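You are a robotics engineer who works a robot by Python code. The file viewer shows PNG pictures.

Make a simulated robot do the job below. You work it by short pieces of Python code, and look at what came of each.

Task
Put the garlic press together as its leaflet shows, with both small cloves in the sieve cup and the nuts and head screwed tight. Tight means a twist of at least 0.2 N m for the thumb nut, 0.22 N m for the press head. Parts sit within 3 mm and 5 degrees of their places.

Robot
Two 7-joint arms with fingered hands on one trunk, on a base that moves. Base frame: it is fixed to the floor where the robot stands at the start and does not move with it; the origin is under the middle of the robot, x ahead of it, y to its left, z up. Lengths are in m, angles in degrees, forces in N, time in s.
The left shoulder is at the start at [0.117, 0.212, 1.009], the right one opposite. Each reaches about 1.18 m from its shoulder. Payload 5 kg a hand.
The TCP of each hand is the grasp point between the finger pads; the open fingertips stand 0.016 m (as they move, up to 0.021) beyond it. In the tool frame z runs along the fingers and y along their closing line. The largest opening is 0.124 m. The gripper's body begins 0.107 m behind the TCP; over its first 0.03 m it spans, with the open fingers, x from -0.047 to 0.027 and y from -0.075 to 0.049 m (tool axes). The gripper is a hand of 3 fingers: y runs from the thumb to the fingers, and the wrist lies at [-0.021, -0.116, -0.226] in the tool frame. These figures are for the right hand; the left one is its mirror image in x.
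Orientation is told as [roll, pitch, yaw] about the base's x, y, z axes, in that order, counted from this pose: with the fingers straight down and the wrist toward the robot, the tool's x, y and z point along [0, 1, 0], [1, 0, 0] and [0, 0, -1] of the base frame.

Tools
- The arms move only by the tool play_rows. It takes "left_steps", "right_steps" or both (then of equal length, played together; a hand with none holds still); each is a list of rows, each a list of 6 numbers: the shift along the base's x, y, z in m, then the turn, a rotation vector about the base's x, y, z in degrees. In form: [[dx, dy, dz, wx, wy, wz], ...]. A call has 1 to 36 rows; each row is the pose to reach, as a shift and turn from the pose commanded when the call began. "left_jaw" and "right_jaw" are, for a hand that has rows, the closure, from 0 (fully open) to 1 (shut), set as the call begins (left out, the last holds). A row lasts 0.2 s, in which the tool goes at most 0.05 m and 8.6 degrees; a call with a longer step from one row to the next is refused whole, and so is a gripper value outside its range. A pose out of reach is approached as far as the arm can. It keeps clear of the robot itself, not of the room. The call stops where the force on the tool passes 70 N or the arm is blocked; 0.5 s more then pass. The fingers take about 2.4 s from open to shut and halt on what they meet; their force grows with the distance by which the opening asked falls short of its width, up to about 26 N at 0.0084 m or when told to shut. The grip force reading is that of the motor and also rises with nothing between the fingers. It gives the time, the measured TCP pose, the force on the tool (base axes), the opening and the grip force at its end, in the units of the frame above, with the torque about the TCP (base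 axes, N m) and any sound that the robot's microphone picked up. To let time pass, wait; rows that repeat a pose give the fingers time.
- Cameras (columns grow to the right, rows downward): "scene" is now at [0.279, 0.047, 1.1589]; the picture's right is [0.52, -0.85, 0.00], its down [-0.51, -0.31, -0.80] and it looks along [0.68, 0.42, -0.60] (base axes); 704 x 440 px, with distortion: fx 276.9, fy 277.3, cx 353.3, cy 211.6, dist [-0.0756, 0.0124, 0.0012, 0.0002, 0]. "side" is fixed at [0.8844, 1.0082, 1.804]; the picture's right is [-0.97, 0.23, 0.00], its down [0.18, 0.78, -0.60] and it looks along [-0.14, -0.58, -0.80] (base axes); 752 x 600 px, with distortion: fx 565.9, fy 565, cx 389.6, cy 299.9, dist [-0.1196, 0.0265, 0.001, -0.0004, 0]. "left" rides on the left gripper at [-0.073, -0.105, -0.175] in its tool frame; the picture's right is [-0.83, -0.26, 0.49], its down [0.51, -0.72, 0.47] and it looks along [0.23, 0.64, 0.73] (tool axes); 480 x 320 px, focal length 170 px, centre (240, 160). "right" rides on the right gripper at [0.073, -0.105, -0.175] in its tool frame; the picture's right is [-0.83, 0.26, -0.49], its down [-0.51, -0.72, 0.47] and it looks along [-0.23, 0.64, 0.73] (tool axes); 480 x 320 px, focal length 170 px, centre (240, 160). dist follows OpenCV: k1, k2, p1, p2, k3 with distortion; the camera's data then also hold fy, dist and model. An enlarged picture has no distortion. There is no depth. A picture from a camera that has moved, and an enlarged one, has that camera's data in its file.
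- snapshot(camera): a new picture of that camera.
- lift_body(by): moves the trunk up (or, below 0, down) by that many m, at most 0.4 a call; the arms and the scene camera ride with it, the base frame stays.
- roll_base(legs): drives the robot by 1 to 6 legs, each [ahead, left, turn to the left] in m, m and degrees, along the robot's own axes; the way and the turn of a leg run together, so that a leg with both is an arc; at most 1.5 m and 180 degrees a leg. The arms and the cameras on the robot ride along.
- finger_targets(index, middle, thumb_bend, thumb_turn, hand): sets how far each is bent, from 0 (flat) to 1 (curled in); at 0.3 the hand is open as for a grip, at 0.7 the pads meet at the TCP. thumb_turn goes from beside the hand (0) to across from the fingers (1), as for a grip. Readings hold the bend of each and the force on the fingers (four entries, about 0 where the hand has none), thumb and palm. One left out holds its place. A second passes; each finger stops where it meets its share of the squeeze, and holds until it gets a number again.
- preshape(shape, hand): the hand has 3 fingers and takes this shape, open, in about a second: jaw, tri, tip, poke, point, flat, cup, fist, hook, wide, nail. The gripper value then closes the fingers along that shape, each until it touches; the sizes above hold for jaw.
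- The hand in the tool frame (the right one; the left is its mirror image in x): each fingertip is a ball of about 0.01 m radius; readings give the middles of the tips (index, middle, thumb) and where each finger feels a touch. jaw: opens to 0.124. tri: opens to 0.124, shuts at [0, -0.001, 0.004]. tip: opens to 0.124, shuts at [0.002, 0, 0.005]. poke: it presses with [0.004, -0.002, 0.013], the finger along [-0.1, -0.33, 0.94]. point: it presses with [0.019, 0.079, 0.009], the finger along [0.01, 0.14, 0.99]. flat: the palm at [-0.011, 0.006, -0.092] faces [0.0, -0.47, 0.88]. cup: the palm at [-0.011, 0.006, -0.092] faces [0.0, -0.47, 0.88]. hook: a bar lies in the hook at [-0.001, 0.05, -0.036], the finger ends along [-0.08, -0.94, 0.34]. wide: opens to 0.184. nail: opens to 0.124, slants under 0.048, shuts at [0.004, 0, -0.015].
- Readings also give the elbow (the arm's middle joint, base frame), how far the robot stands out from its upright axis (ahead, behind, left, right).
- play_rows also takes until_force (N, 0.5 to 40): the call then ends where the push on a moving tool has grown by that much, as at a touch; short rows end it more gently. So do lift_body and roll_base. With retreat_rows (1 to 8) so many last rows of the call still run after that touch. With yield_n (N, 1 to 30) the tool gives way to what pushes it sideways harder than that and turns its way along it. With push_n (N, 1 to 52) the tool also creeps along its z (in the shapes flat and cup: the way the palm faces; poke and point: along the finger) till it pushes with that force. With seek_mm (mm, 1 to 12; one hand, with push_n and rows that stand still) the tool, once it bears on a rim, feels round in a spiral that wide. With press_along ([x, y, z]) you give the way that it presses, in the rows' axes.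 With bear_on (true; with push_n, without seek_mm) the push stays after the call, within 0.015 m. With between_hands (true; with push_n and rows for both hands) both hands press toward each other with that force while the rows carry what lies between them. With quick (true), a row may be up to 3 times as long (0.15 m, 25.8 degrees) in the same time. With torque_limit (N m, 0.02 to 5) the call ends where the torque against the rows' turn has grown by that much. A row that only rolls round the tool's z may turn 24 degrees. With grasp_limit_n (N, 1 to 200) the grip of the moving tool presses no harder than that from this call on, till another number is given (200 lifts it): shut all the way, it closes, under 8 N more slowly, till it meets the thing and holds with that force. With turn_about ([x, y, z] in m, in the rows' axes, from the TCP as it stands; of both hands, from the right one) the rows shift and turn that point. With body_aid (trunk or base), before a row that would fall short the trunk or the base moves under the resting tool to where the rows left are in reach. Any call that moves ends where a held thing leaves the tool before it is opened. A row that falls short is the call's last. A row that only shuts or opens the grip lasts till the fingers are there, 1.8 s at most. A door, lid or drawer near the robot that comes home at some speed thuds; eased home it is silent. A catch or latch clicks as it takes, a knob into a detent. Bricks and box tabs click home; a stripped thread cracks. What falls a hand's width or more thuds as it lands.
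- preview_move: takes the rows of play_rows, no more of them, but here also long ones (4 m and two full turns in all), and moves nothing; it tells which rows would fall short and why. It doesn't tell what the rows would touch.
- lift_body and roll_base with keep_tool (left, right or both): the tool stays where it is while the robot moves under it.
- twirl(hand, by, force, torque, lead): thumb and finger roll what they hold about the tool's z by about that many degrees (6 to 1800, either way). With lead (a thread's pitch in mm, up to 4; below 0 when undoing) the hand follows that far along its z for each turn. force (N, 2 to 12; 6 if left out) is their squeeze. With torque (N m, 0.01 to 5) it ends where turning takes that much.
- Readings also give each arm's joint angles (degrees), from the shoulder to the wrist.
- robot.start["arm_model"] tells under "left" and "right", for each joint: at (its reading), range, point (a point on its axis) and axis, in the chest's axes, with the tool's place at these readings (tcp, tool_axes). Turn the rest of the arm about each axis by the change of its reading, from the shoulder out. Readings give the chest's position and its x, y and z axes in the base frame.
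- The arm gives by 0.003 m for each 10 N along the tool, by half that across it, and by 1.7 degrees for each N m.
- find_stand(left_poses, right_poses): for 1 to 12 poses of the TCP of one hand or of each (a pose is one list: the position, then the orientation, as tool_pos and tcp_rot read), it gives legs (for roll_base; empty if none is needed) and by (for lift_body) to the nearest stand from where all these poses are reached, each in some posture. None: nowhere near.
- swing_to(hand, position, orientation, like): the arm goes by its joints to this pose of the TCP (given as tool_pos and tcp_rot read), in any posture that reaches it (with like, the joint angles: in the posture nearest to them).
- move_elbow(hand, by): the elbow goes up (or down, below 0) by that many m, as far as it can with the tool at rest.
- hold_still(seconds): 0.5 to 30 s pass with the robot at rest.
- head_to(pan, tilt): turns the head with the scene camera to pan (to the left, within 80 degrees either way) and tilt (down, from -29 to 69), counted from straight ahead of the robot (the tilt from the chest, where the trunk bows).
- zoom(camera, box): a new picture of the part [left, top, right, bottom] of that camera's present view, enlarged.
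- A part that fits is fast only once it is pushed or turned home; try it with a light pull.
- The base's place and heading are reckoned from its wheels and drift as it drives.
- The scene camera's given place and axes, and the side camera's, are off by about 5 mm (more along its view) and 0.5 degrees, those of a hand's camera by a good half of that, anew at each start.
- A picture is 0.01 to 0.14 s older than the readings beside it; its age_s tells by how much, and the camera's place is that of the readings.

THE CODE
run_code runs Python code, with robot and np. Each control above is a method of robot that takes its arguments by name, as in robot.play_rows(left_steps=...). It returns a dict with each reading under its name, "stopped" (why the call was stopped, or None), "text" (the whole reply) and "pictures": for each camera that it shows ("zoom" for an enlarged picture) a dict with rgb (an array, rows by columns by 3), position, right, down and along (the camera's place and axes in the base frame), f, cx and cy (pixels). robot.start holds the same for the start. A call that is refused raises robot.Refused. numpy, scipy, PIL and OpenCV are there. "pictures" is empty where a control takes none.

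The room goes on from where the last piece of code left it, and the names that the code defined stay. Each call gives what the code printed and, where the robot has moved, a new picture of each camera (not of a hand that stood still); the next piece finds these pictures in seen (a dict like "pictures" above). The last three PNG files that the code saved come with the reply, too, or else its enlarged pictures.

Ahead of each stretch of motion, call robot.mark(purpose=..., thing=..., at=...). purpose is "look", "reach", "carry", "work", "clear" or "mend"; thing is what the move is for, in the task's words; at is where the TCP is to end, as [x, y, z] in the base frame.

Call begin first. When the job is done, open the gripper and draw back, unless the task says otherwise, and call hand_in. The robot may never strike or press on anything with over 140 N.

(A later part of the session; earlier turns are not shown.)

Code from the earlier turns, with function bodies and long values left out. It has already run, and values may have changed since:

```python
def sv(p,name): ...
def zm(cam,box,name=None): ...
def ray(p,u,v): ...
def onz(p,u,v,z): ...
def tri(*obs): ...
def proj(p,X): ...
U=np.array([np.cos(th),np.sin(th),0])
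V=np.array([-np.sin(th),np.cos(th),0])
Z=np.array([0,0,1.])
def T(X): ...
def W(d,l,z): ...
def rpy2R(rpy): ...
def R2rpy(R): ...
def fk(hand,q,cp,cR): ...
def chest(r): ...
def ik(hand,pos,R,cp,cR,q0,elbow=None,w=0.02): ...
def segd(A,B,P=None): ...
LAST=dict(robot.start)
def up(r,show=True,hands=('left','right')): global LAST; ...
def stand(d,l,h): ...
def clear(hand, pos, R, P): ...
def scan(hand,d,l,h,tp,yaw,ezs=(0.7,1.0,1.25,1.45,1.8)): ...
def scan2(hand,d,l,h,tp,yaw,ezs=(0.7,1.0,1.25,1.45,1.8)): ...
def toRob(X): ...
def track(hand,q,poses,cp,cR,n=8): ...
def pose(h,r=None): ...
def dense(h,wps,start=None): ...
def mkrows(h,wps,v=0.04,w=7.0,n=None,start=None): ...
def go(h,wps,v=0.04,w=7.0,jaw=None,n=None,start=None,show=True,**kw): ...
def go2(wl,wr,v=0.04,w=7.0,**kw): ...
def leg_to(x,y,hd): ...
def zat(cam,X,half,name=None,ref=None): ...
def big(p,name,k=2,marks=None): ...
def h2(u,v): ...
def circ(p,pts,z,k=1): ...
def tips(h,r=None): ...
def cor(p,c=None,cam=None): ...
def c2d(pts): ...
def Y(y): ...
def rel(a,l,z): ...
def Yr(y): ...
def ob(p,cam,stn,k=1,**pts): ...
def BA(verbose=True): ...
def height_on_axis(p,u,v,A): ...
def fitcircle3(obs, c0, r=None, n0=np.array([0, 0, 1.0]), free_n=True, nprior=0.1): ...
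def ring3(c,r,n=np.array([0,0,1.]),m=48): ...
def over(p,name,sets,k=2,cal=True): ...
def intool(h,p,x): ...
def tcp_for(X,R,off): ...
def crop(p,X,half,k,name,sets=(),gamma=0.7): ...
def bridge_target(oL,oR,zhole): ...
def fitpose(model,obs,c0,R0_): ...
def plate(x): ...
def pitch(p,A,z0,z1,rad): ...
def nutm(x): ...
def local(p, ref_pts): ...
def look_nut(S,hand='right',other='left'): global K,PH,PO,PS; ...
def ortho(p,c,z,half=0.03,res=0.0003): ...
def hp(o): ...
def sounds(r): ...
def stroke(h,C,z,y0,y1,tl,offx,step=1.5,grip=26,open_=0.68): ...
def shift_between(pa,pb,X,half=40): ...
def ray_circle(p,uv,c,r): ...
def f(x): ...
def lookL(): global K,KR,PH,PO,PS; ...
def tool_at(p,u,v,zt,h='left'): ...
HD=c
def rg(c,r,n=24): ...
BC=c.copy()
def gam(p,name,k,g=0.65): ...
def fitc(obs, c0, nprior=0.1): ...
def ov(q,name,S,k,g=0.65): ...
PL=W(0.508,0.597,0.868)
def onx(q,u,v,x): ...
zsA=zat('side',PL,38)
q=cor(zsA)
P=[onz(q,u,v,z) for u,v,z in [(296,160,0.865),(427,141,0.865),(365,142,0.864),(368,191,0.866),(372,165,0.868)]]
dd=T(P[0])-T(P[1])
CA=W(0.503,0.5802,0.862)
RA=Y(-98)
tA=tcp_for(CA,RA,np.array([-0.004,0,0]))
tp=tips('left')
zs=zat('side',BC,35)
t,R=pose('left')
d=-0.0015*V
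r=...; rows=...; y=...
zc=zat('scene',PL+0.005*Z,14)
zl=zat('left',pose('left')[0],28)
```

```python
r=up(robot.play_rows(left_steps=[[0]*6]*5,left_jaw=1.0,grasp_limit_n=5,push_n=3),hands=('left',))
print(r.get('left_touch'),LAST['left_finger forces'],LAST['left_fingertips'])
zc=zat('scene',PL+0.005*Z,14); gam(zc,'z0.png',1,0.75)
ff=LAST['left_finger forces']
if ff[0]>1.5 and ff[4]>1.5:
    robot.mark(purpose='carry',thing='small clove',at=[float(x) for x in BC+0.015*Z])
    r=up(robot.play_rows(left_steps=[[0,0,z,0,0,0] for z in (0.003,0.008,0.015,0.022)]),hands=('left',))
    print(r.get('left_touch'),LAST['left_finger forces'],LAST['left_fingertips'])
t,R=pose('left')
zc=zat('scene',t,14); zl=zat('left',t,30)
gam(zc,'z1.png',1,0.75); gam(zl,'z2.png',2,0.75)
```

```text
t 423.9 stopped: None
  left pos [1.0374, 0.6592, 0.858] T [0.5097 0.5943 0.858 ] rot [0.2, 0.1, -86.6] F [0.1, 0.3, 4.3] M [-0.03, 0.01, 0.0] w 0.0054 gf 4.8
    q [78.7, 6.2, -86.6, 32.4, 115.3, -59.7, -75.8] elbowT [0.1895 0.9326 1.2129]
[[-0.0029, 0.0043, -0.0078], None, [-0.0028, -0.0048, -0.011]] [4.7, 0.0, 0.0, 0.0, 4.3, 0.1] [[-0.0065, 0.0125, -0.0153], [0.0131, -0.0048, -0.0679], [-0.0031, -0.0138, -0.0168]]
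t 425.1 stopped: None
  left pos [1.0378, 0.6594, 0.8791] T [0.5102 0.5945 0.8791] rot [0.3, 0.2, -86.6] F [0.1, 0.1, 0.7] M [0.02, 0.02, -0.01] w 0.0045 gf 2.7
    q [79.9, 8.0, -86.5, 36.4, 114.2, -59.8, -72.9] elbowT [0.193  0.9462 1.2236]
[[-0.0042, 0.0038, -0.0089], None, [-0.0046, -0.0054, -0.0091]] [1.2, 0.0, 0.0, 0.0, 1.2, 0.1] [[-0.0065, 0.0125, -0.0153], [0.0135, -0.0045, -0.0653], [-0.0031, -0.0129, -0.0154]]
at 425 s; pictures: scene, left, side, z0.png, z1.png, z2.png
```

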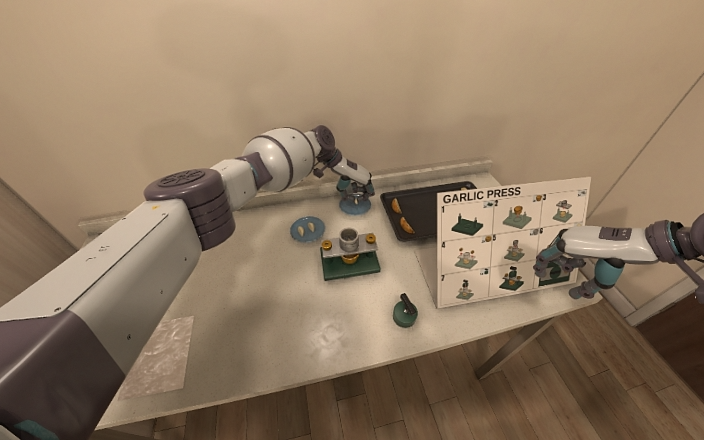

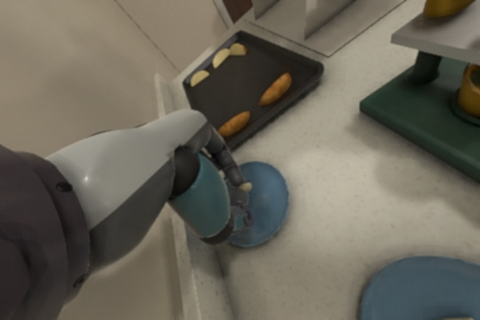

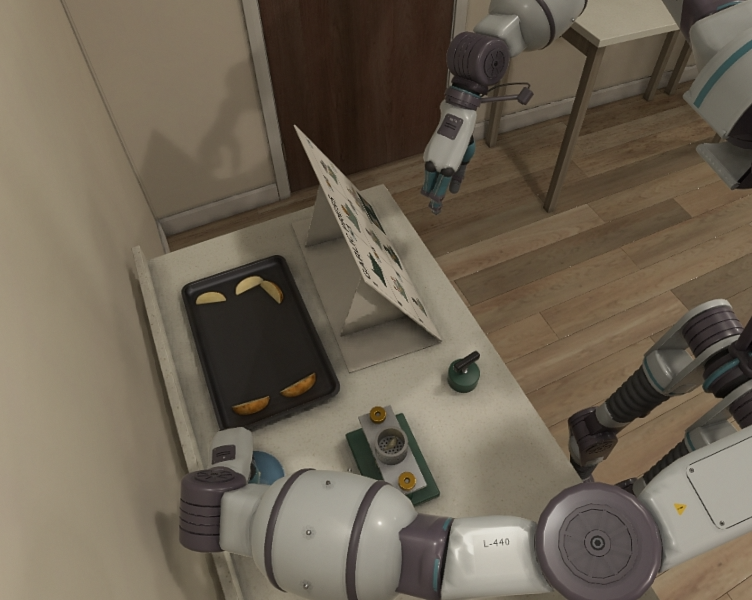

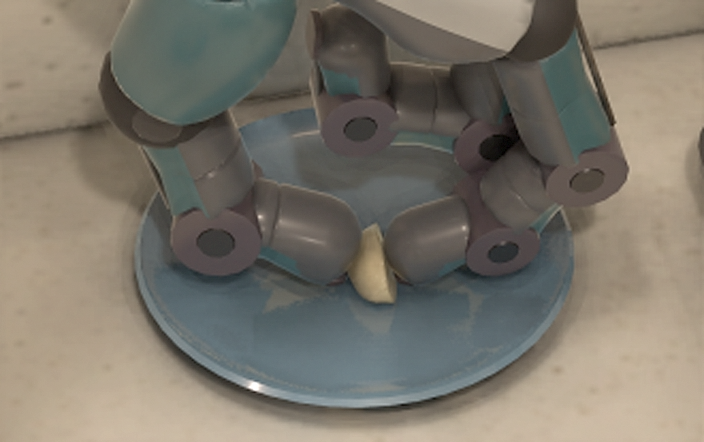

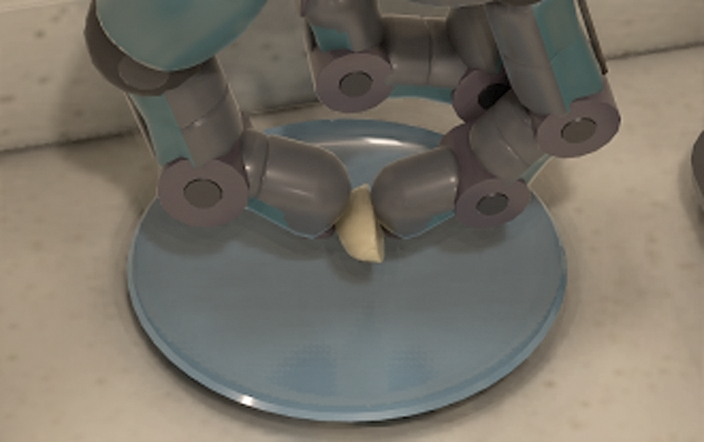

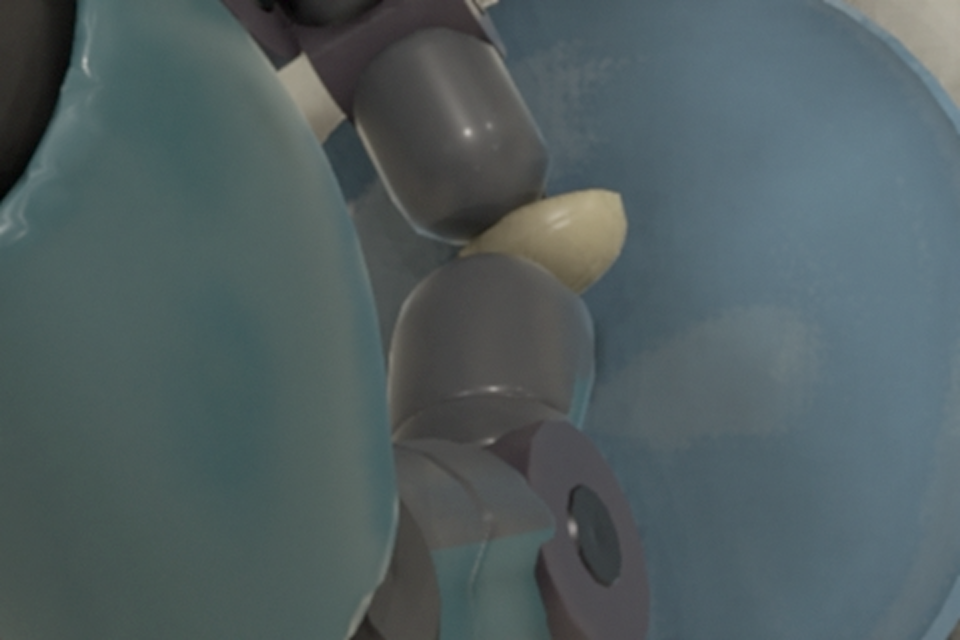

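```python
q=cor(zs); a=onz(q,296,292,0.951); b=onz(q,403,175,0.951); m=onz(q,365,232,0.953); dd=T(a)-T(b); ang=np.degrees(np.arctan2(dd[1],dd[0]))
RC=Y(float(np.clip(ang-90,-70,-50))); print(T(a),T(b),T(m),ang,RC.T@(m-BC))
t,R=pose('left')
tC=tcp_for(np.r_[BC[:2],0.9765],RC,np.array([-0.0025,0.005,0]))
r=go('left',[(t+0.035*Z-0.012*U+0.004*V,Y(-95)),(W(0.42,0.625,0.98),Y(-78)),(W(0.335,0.657,0.999),Y(-64)),(tC+0.012*Z+0.004*U,RC),(tC+0.002*Z,RC)],v=0.025,w=5)
print(r.get('left_touch'),LAST['left_finger forces'],LAST['left_fingertips'],sounds(r))
t,R=pose('left'); print(R.T@(t-BC))
zc=zat('scene',t,20); zl=zat('left',t,36); zr=zat('right',t,16)
gam(zc,'z1.png',1,0.75); gam(zl,'z2.png',2,0.75); gam(zr,'z3.png',2,0.75)
```

```text
[0.299  0.6683 0.951 ] [0.2709 0.6556 0.951 ] [0.2826 0.6637 0.953 ] 24.152449359339478 [-0.0037  0.0026  0.0123]
t 428.4 stopped: None
  left pos [0.8037, 0.69, 0.9803] T [0.2866 0.6703 0.9803] rot [-0.6, 0.2, -54.7] F [-0.3, 0.5, -0.1] M [-0.03, 0.02, 0.01] w 0.0037 gf 2.8
    q [94.9, 39.3, -106.8, 110.4, 64.9, -38.5, 26.3] elbowT [0.1729 1.199  1.341 ]
[[-0.0035, 0.0037, -0.0078], None, [-0.0036, -0.0049, -0.0069]] [2.6, 0.1, 0.0, 0.0, 2.6, 0.0] [[-0.0058, 0.0109, -0.0153], [0.0124, -0.0044, -0.0662], [-0.0031, -0.0129, -0.0154]] []
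[ 0.0025 -0.0019 -0.015 ]
at 428 s; pictures: scene, left, side, z1.png, z2.png, z3.png
```

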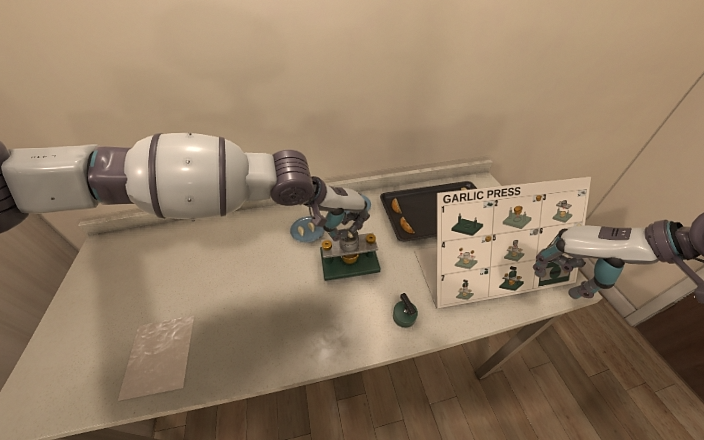

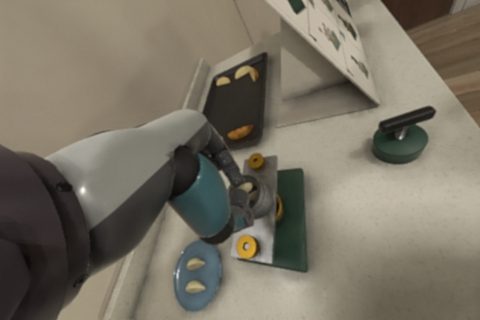

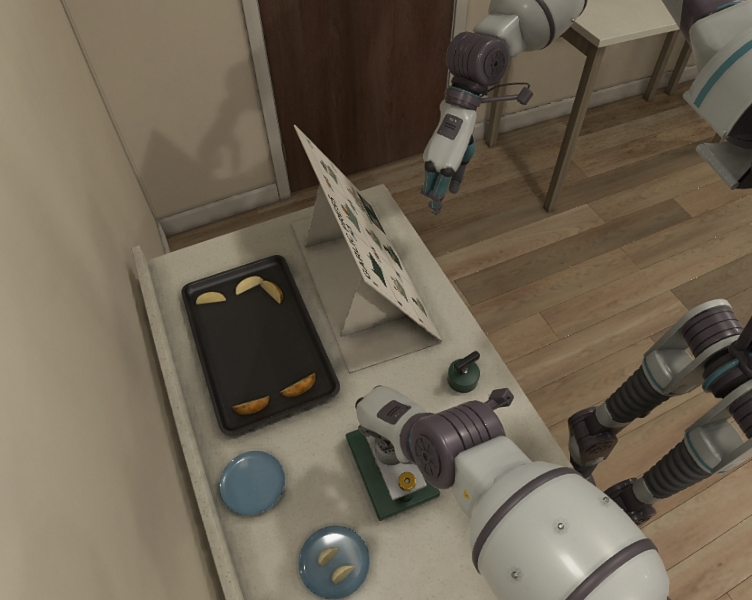

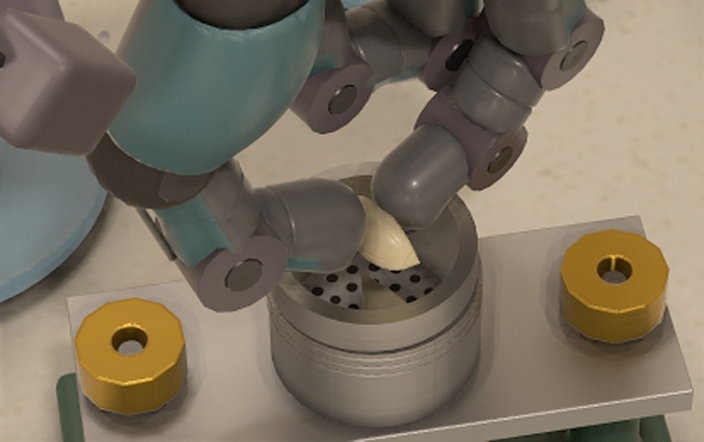

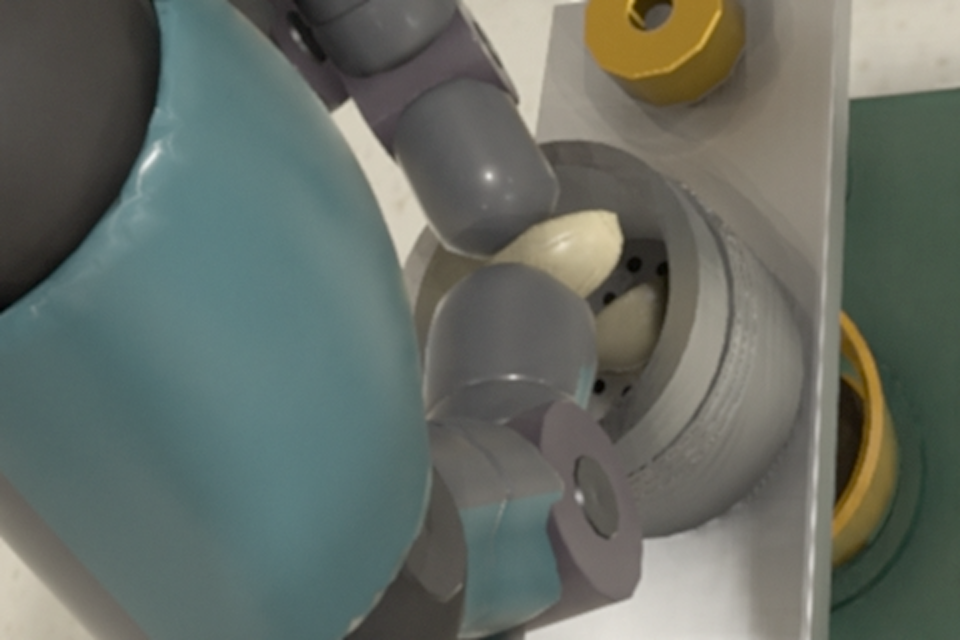

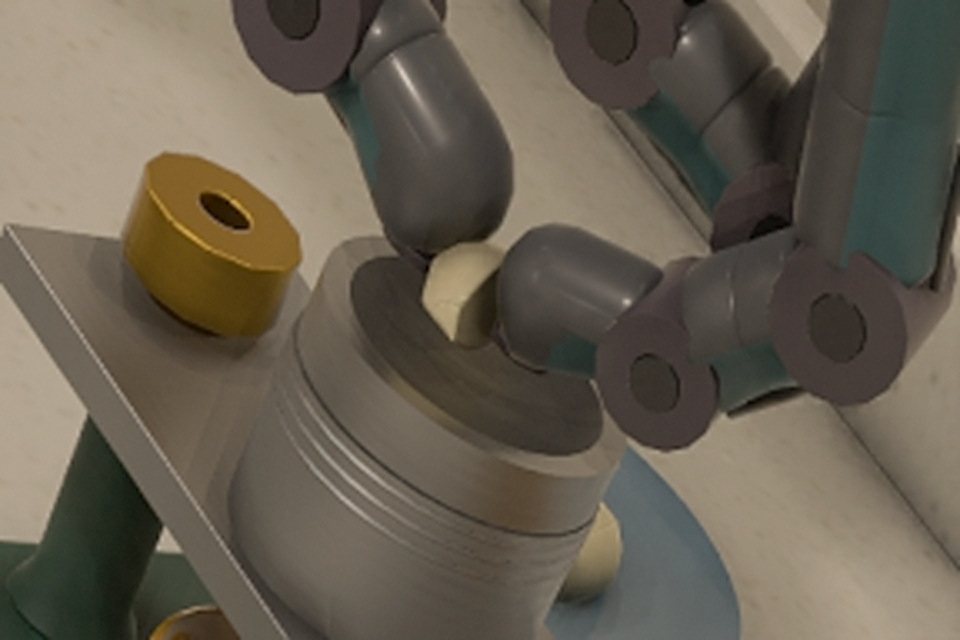

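```python
t,R=pose('left'); d=-0.004*R[:,1]+0.001*R[:,0]-0.003*Z
r=up(robot.play_rows(left_steps=[list(d*0.6)+[0,0,0],list(d)+[0,0,0]]),hands=('left',))
t,R=pose('left'); o=R.T@(t-BC); print(o,r.get('left_touch'))
if abs(o[0]-0.003)<0.0035 and abs(o[1]+0.005)<0.003:
    r=up(robot.play_rows(left_steps=[[0]*6]*2,left_jaw=0.87),hands=('left',)); print(sounds(r),r.get('left_touch'))
zc=zat('scene',t,20); zl=zat('left',t,36); zs=zat('side',t,35)
gam(zc,'z1.png',1,0.75); gam(zl,'z2.png',2,0.75); gam(zs,'z3.png',1,0.75)
```

```text
t 429.2 stopped: None
  left pos [0.8007, 0.6946, 0.9761] T [0.2846 0.6754 0.9761] rot [-0.6, 0.2, -54.7] F [0.0, 0.3, -0.1] M [-0.02, -0.02, 0.02] w 0.0037 gf 2.5
    q [94.5, 39.8, -106.9, 110.6, 64.5, -38.1, 26.1] elbowT [0.172  1.2019 1.3351]
[ 0.0028 -0.0074 -0.0108] [[-0.0041, 0.0036, -0.0077], None, [-0.0031, -0.0047, -0.0069]]
t 430.5 stopped: None
  left pos [0.8007, 0.6948, 0.9759] T [0.2846 0.6756 0.9759] rot [-0.6, 0.2, -54.7] F [-0.2, 0.2, 0.2] M [0.02, -0.02, 0.03] w 0.0151 gf 0.0
    q [94.5, 39.8, -107.0, 110.6, 64.5, -38.1, 26.1] elbowT [0.172  1.2019 1.3351]
[] None
at 431 s; pictures: scene, left, side, z1.png, z2.png, z3.png
```

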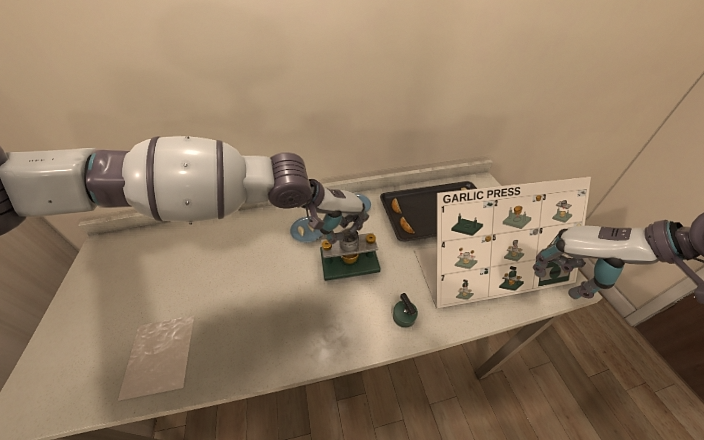

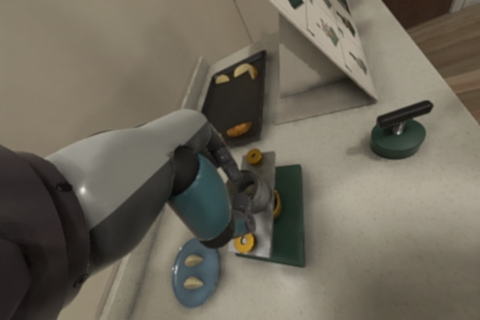

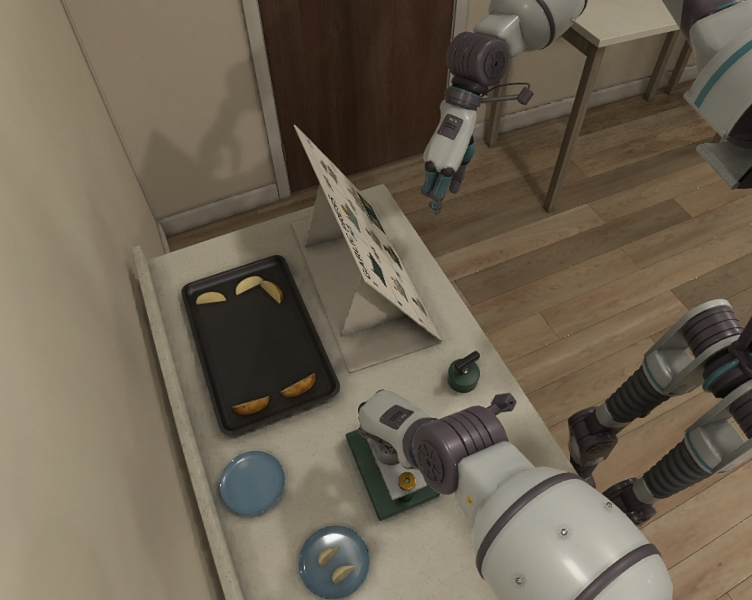

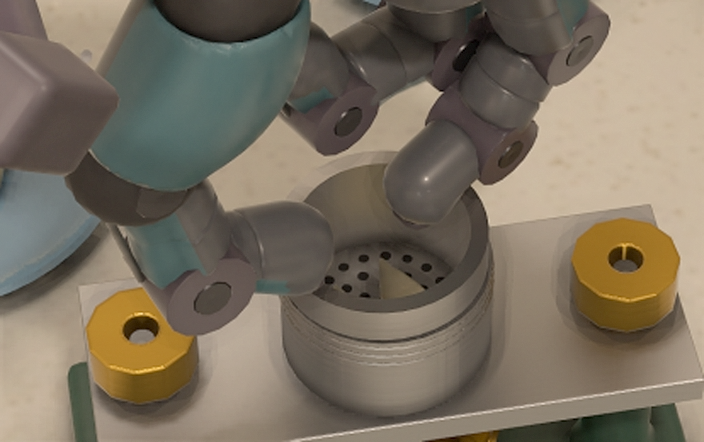

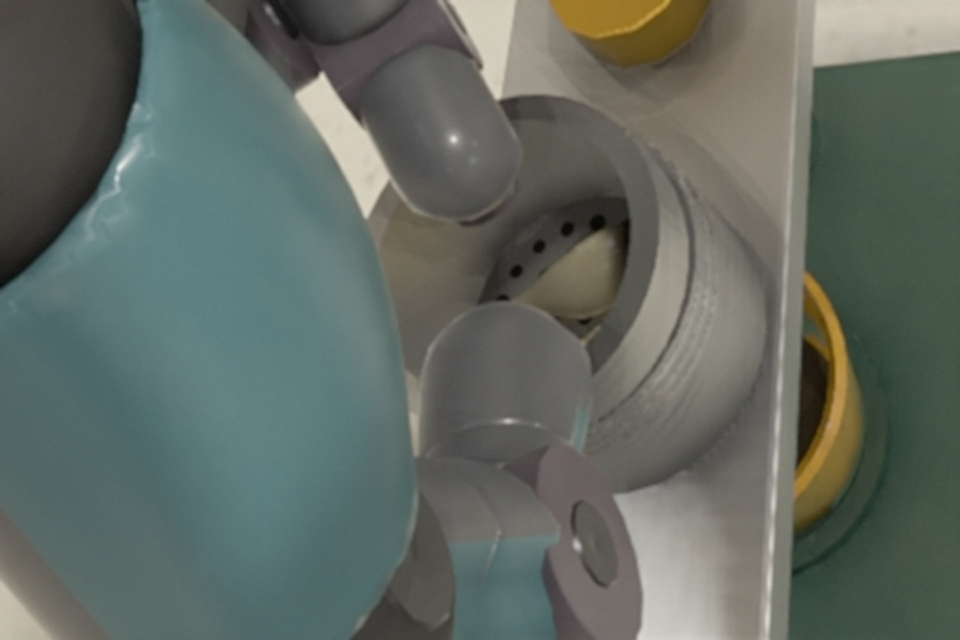

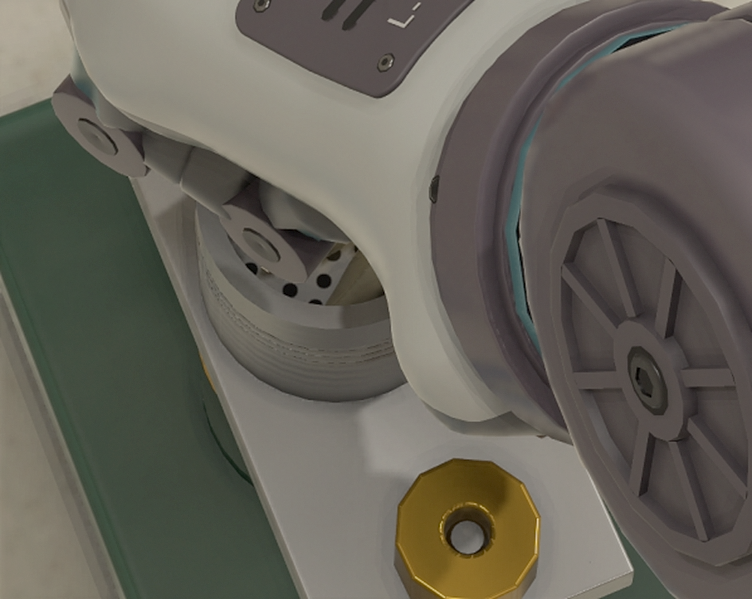

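```python
print(T(HD))
zc=zat('scene',HD+0.012*Z,26); zs=zat('side',HD+0.012*Z,36); zr=zat('right',HD+0.012*Z,22)
gam(zc,'z1.png',1,0.65); gam(zs,'z2.png',1,0.65); gam(zr,'z3.png',2,0.65)
cp,cR=chest(LAST); qq=np.array(LAST['left_joint angles'])
q1=track('left',qq,[(W(0.27,0.675,1.015),Y(-70)),(W(0.13,0.60,1.0),Y(-95)),(W(0.09,0.569,0.95),Y(-100)),(W(0.09,0.569,0.886),Y(-100)),(W(0.09,0.59,0.98),Y(-85)),(W(0.2,0.64,1.02),Y(-30)),(W(0.285,0.6675,1.02),Y(25)),(W(0.285,0.6675,0.985),Y(30))],cp,cR)
q2=track('left',q1,[(W(0.285,0.6675,0.985),Y(a)) for a in (0,-30,-60,-90,-120,-140,-150,-160)],cp,cR)
```

```text
[0.0899 0.5688 0.887 ]
  left [0.27  0.675 1.015] q [  98.   41. -107.  114.   70.  -39.   21.] E [0.17 1.21 1.36] err 0.000 clear 0.157
  left [0.13 0.6  1.  ] q [  97.   31. -108.  119.   75.  -37.    8.] E [0.2  1.14 1.35] err 0.000 clear 0.104
  left [0.09  0.569 0.95 ] q [  93.   26. -110.  117.   69.  -36.    8.] E [0.21 1.09 1.32] err 0.000 clear 0.086
  left [0.09  0.569 0.886] q [  87.   25. -112.  113.   64.  -33.    8.] E [0.2  1.09 1.27] err 0.000 clear 0.068
  left [0.09 0.59 0.98] q [  89.   30. -104.  125.   55.  -46.   31.] E [0.19 1.13 1.3 ] err 0.000 clear 0.073
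  left [0.2  0.64 1.02] q [ 85.  33. -93. 126.  38. -79.  78.] E [0.18 1.15 1.27] err 0.000 clear 0.110
  left [0.285  0.6675 1.02  ] q [  80.   24.  -86.  112.   40. -111.  115.] E [0.19 1.08 1.24] err 0.000 clear 0.082
  left [0.285  0.6675 0.985 ] q [  78.   23.  -87.  109.   39. -112.  119.] E [0.19 1.07 1.21] err 0.000 clear 0.060
  left [0.285  0.6675 0.985 ] q [ 81.  30. -92. 116.  35. -91.  97.] E [0.18 1.13 1.25] err 0.000 clear 0.065
  left [0.285  0.6675 0.985 ] q [ 84.  37. -95. 117.  39. -68.  70.] E [0.17 1.18 1.27] err 0.000 clear 0.123
  left [0.285  0.6675 0.985 ] q [  89.   40. -100.  112.   57.  -46.   34.] E [0.17 1.2  1.31] err 0.000 clear 0.156
  left [0.285  0.6675 0.985 ] q [ 90.  39. -99. 104.  92. -42. -20.] E [0.17 1.19 1.31] err 0.000 clear 0.156
  left [0.285  0.6675 0.985 ] q [ 86.  34. -93.  93. 111. -60. -61.] E [0.18 1.16 1.28] err 0.000 clear 0.156
  left [0.285  0.6675 0.985 ] q [ 86.  29. -91.  87. 116. -73. -80.] E [0.19 1.12 1.28] err 0.000 clear 0.156
  left [0.285  0.6675 0.985 ] q [ 86.  26. -91.  84. 117. -79. -88.] E [0.2  1.1  1.28] err 0.000 clear 0.156
  left [0.285  0.6675 0.985 ] q [ 87.  24. -92.  81. 117. -85. -97.] E [0.2  1.08 1.28] err 0.000 clear 0.156
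at 431 s; pictures: z1.png, z2.png, z3.png
```

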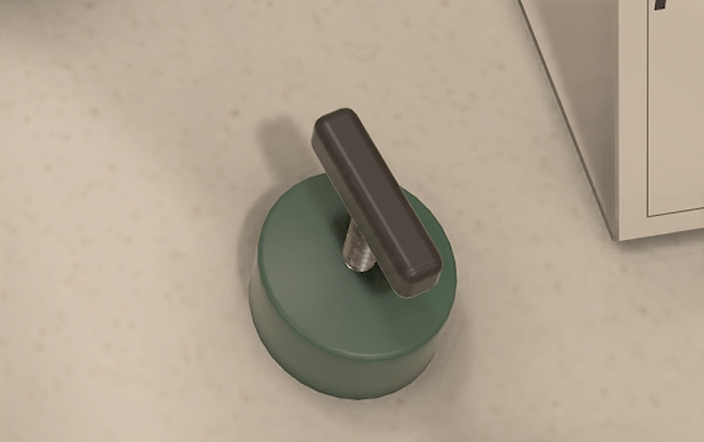

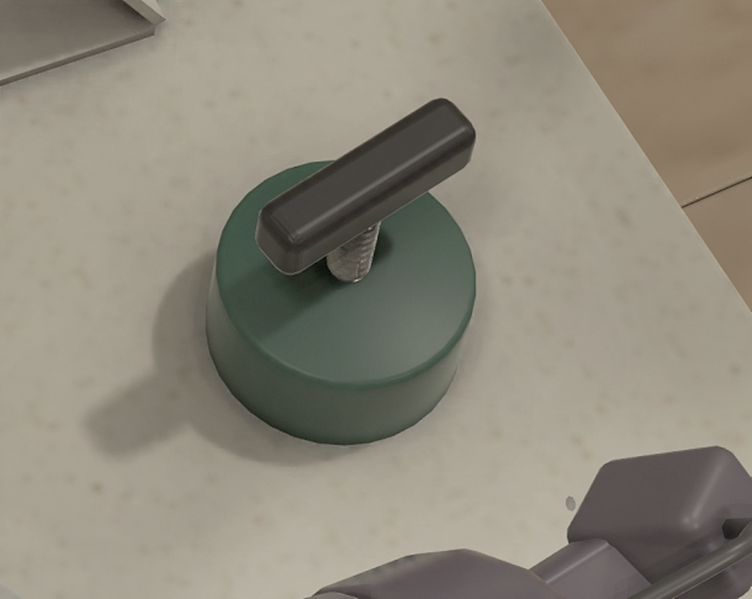

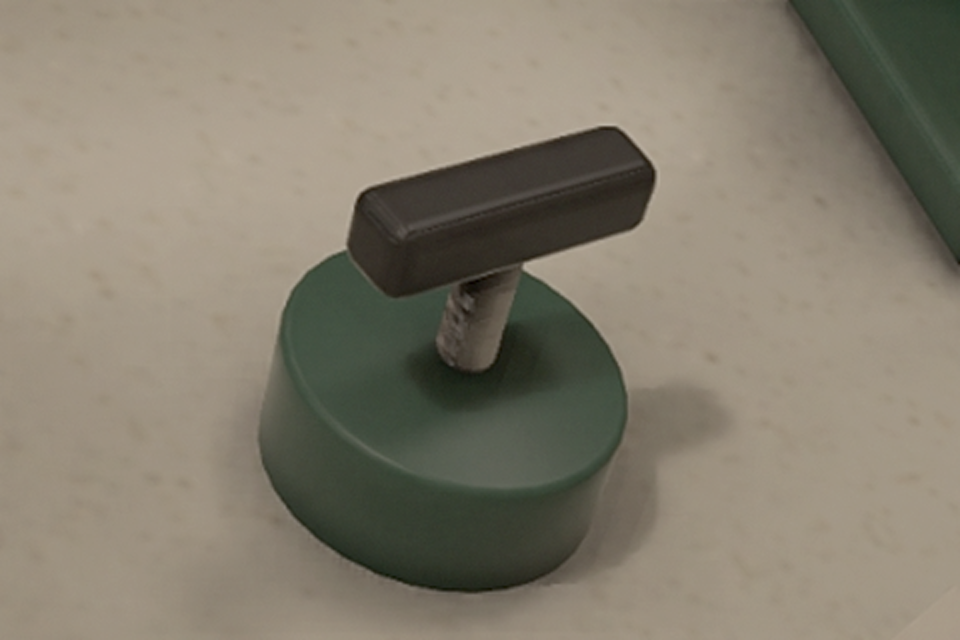

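```python
qs=cor(zs); qc=cor(zc); qr=cor(zr)
cb,rb,s=circ(qs,[(207,330),(222,385),(270,428),(335,444),(400,430),(447,388)],0.8588); print('bottom side',T(cb),rb,s)
cb2,rb2,s=circ(qc,[(249,295),(268,350),(310,387),(358,399),(405,386),(432,358)],0.8588); print('bottom scene',T(cb2),rb2,s)
cb3,rb3,s=circ(qr,[(260,435),(290,505),(370,568),(470,591),(540,578),(585,535)],0.8588,k=2); print('bottom right',T(cb3),rb3,s)
X,e=tri((qs,349,265),(qc,359,258),(qr,468/2,348/2)); print('stem foot',T(X),e)
for z in (0.885,0.887,0.889):
    print(z,[ (T(c)[:2],round(r_,4)) for c,r_,s in (circ(qs,[(217,268),(245,195),(320,161),(450,215),(476,280)],z),circ(qc,[(258,255),(280,200),(322,174),(440,222),(457,280)],z),circ(qr,[(281,325),(300,283),(340,252),(580,315),(628,400)],z,k=2))])
A_,e=tri((qs,283,218),(qc,335,116),(qr,622/2,142/2)); B_,e2=tri((qs,456,115),(qc,422,266),(qr,381/2,210/2)); print(T(A_),e,T(B_),e2,np.linalg.norm(A_-B_)); dd=T(A_)-T(B_); print(np.degrees(np.arctan2(dd[1],dd[0])))
```

```text
bottom side [0.0907 0.5688 0.8588] 0.028924775951349437 0.00034824258572083394
bottom scene [0.0903 0.5689 0.8588] 0.029268933689921332 5.299596330049662e-05
bottom right [0.0916 0.5698 0.8588] 0.02931582886821993 0.00015212906698654048
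stem foot [0.0903 0.5693 0.891 ] [0.0001, 0.0009, 0.0009]
0.885 [(array([0.0896, 0.568 ]), np.float64(0.0292)), (array([0.0903, 0.5686]), np.float64(0.0293)), (array([0.0913, 0.5698]), np.float64(0.0294))]
0.887 [(array([0.0904, 0.5689]), np.float64(0.0292)), (array([0.0895, 0.5692]), np.float64(0.0292)), (array([0.0901, 0.5683]), np.float64(0.0292))]
0.889 [(array([0.0912, 0.5698]), np.float64(0.0291)), (array([0.0886, 0.5698]), np.float64(0.0291)), (array([0.0889, 0.5668]), np.float64(0.0291))]
[0.1134 0.5733 0.9336] [0.001, 0.0004, 0.0008] [0.066  0.5655 0.9328] [0.0007, 0.0002, 0.0005] 0.04805460725105655
9.306139952124893
at 431 s; pictures: none, as the robot has not moved
```

```python
HD=W(0.0904,0.5690,0.8865); RH=Y(-100)
tH=tcp_for(np.r_[HD[:2],0.886],RH,np.array([0.003,-0.001,0]))
t,R=pose('left')
robot.mark(purpose='clear',thing='small clove',at=[float(x) for x in W(0.25,0.665,1.02)])
r=go('left',[(t+0.02*Z-0.003*U,R),(W(0.25,0.665,1.02),Y(-72))],v=0.03)
robot.mark(purpose='reach',thing='press head',at=[float(x) for x in tH])
r=up(robot.preshape(shape='jaw',hand='left'),hands=('left',))
r=go('left',[(W(0.14,0.605,1.0),Y(-93)),(tH+0.075*Z+0.004*V,RH),(tH+0.035*Z,RH)],jaw=0.36,v=0.03)
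print(LAST['left_fingertips']); tp=tips('left'); print(np.linalg.norm((tp-HD)[:,:2],axis=1))
zs=zat('side',BC,35); gam(zs,'z1.png',1,0.7)
zc=zat('scene',HD+0.02*Z,36); gam(zc,'z2.png',1,0.7)
zr=zat('right',HD+0.02*Z,34); gam(zr,'z3.png',2,0.7)
```

```text
t 431.8 stopped: None
  left pos [0.7697, 0.6779, 1.019] T [0.2509 0.6651 1.019 ] rot [0.5, -0.2, -60.6] F [0.1, -0.4, 0.0] M [0.03, -0.04, 0.03] w 0.0151 gf 0.0
    q [98.1, 40.1, -106.3, 115.5, 68.3, -40.0, 22.4] elbowT [0.172  1.2054 1.3613]
t 432.7 stopped: None
  left pos [0.7697, 0.6775, 1.0188] T [0.2508 0.6647 1.0188] rot [0.4, -0.1, -60.7] F [0.2, 0.5, 0.0] M [-0.02, -0.03, -0.02] w 0.1152 gf 0.0
    q [98.1, 40.1, -106.3, 115.5, 68.4, -40.0, 22.3] elbowT [0.172  1.2054 1.3613]
t 435.2 stopped: None
  left pos [0.6269, 0.5527, 0.9225] T [0.0863 0.5703 0.9225] rot [0.0, 0.1, -88.6] F [0.2, -0.1, -0.6] M [-0.03, 0.01, 0.02] w 0.08 gf 0.0
    q [90.1, 25.4, -111.0, 116.5, 65.8, -35.2, 9.2] elbowT [0.2046 1.0929 1.298 ]
[[-0.008, 0.0499, 0.0051], [0.0155, 0.0496, 0.0041], [0.0001, -0.0515, 0.0043]]
[0.0508 0.0502 0.0523]
at 435 s; pictures: scene, left, side, z1.png, z2.png, z3.png
```

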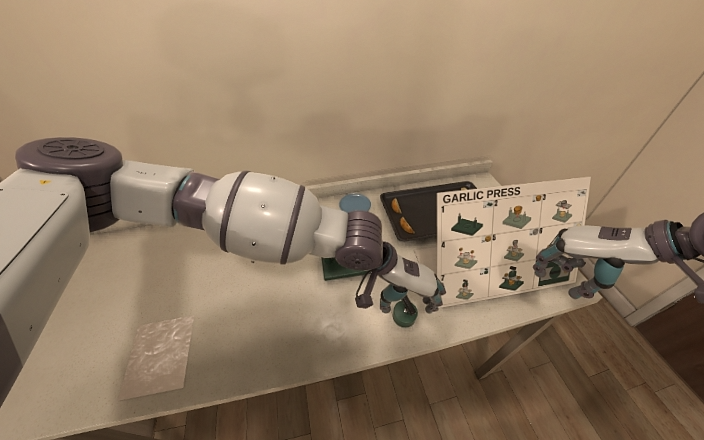

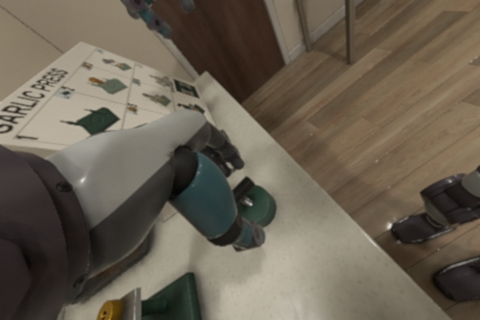

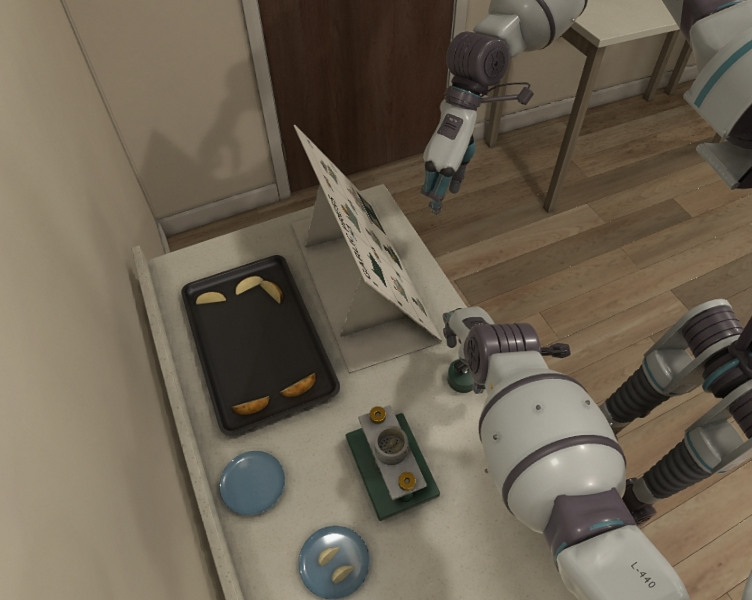

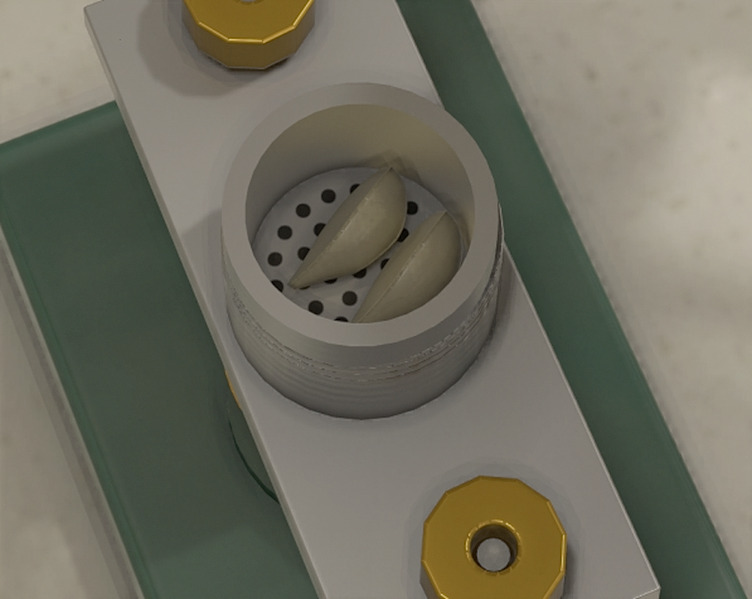

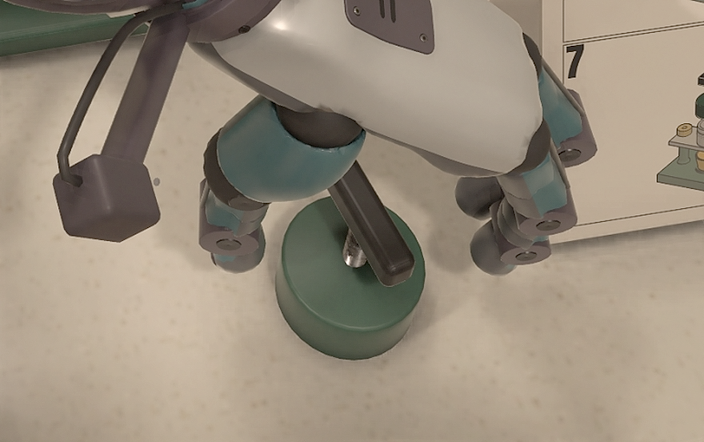

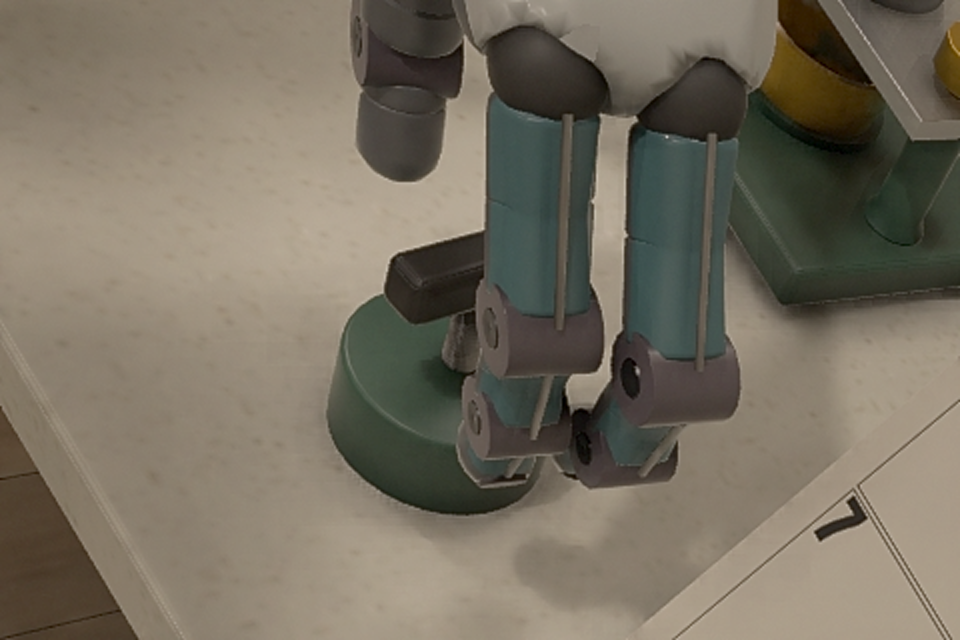

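```python
r=go('left',[(tH+0.015*Z,RH),(tH-0.0005*Z,RH)],v=0.008,until_force=5)
if r['stopped'] is None:
    r=up(robot.play_rows(left_steps=[[0]*6]*6,left_jaw=1.0,grasp_limit_n=14),hands=('left',))
print(r.get('left_touch'),LAST['left_finger forces'],LAST['left_fingertips'])
zc=zat('scene',HD+0.012*Z,26); zs=zat('side',HD+0.012*Z,36); zr=zat('right',HD+0.012*Z,22); zl=zat('left',HD+0.012*Z,50)
gam(zc,'z1.png',1,0.65); gam(zl,'z2.png',2,0.65); gam(zr,'z3.png',2,0.65)
```

```text
t 437.2 stopped: None
  left pos [0.6279, 0.5494, 0.8845] T [0.0867 0.5669 0.8845] rot [0.0, 0.1, -88.6] F [-0.6, 0.6, -0.1] M [0.0, 0.0, -0.01] w 0.08 gf 0.2
    q [87.5, 24.2, -112.4, 113.6, 63.2, -33.5, 8.9] elbowT [0.2003 1.0812 1.2728]
t 440.0 stopped: None
  left pos [0.628, 0.5493, 0.8843] T [0.0867 0.5668 0.8843] rot [0.0, 0.1, -88.5] F [-1.2, 0.4, 0.0] M [-0.01, -0.02, -0.04] w 0.0496 gf 13.8
    q [87.4, 24.2, -112.4, 113.6, 63.1, -33.5, 8.9] elbowT [0.2003 1.0812 1.2728]
[[-0.0068, 0.0262, 0.0039], [0.0129, 0.026, 0.0054], [0.0014, -0.0307, 0.0034]] [8.1, 5.3, 0.1, 0.0, 13.2, 0.0] [[-0.0093, 0.0333, 0.0043], [0.0158, 0.0338, 0.0048], [-0.0005, -0.0389, 0.0041]]
at 440 s; pictures: scene, left, side, z1.png, z2.png, z3.png
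```

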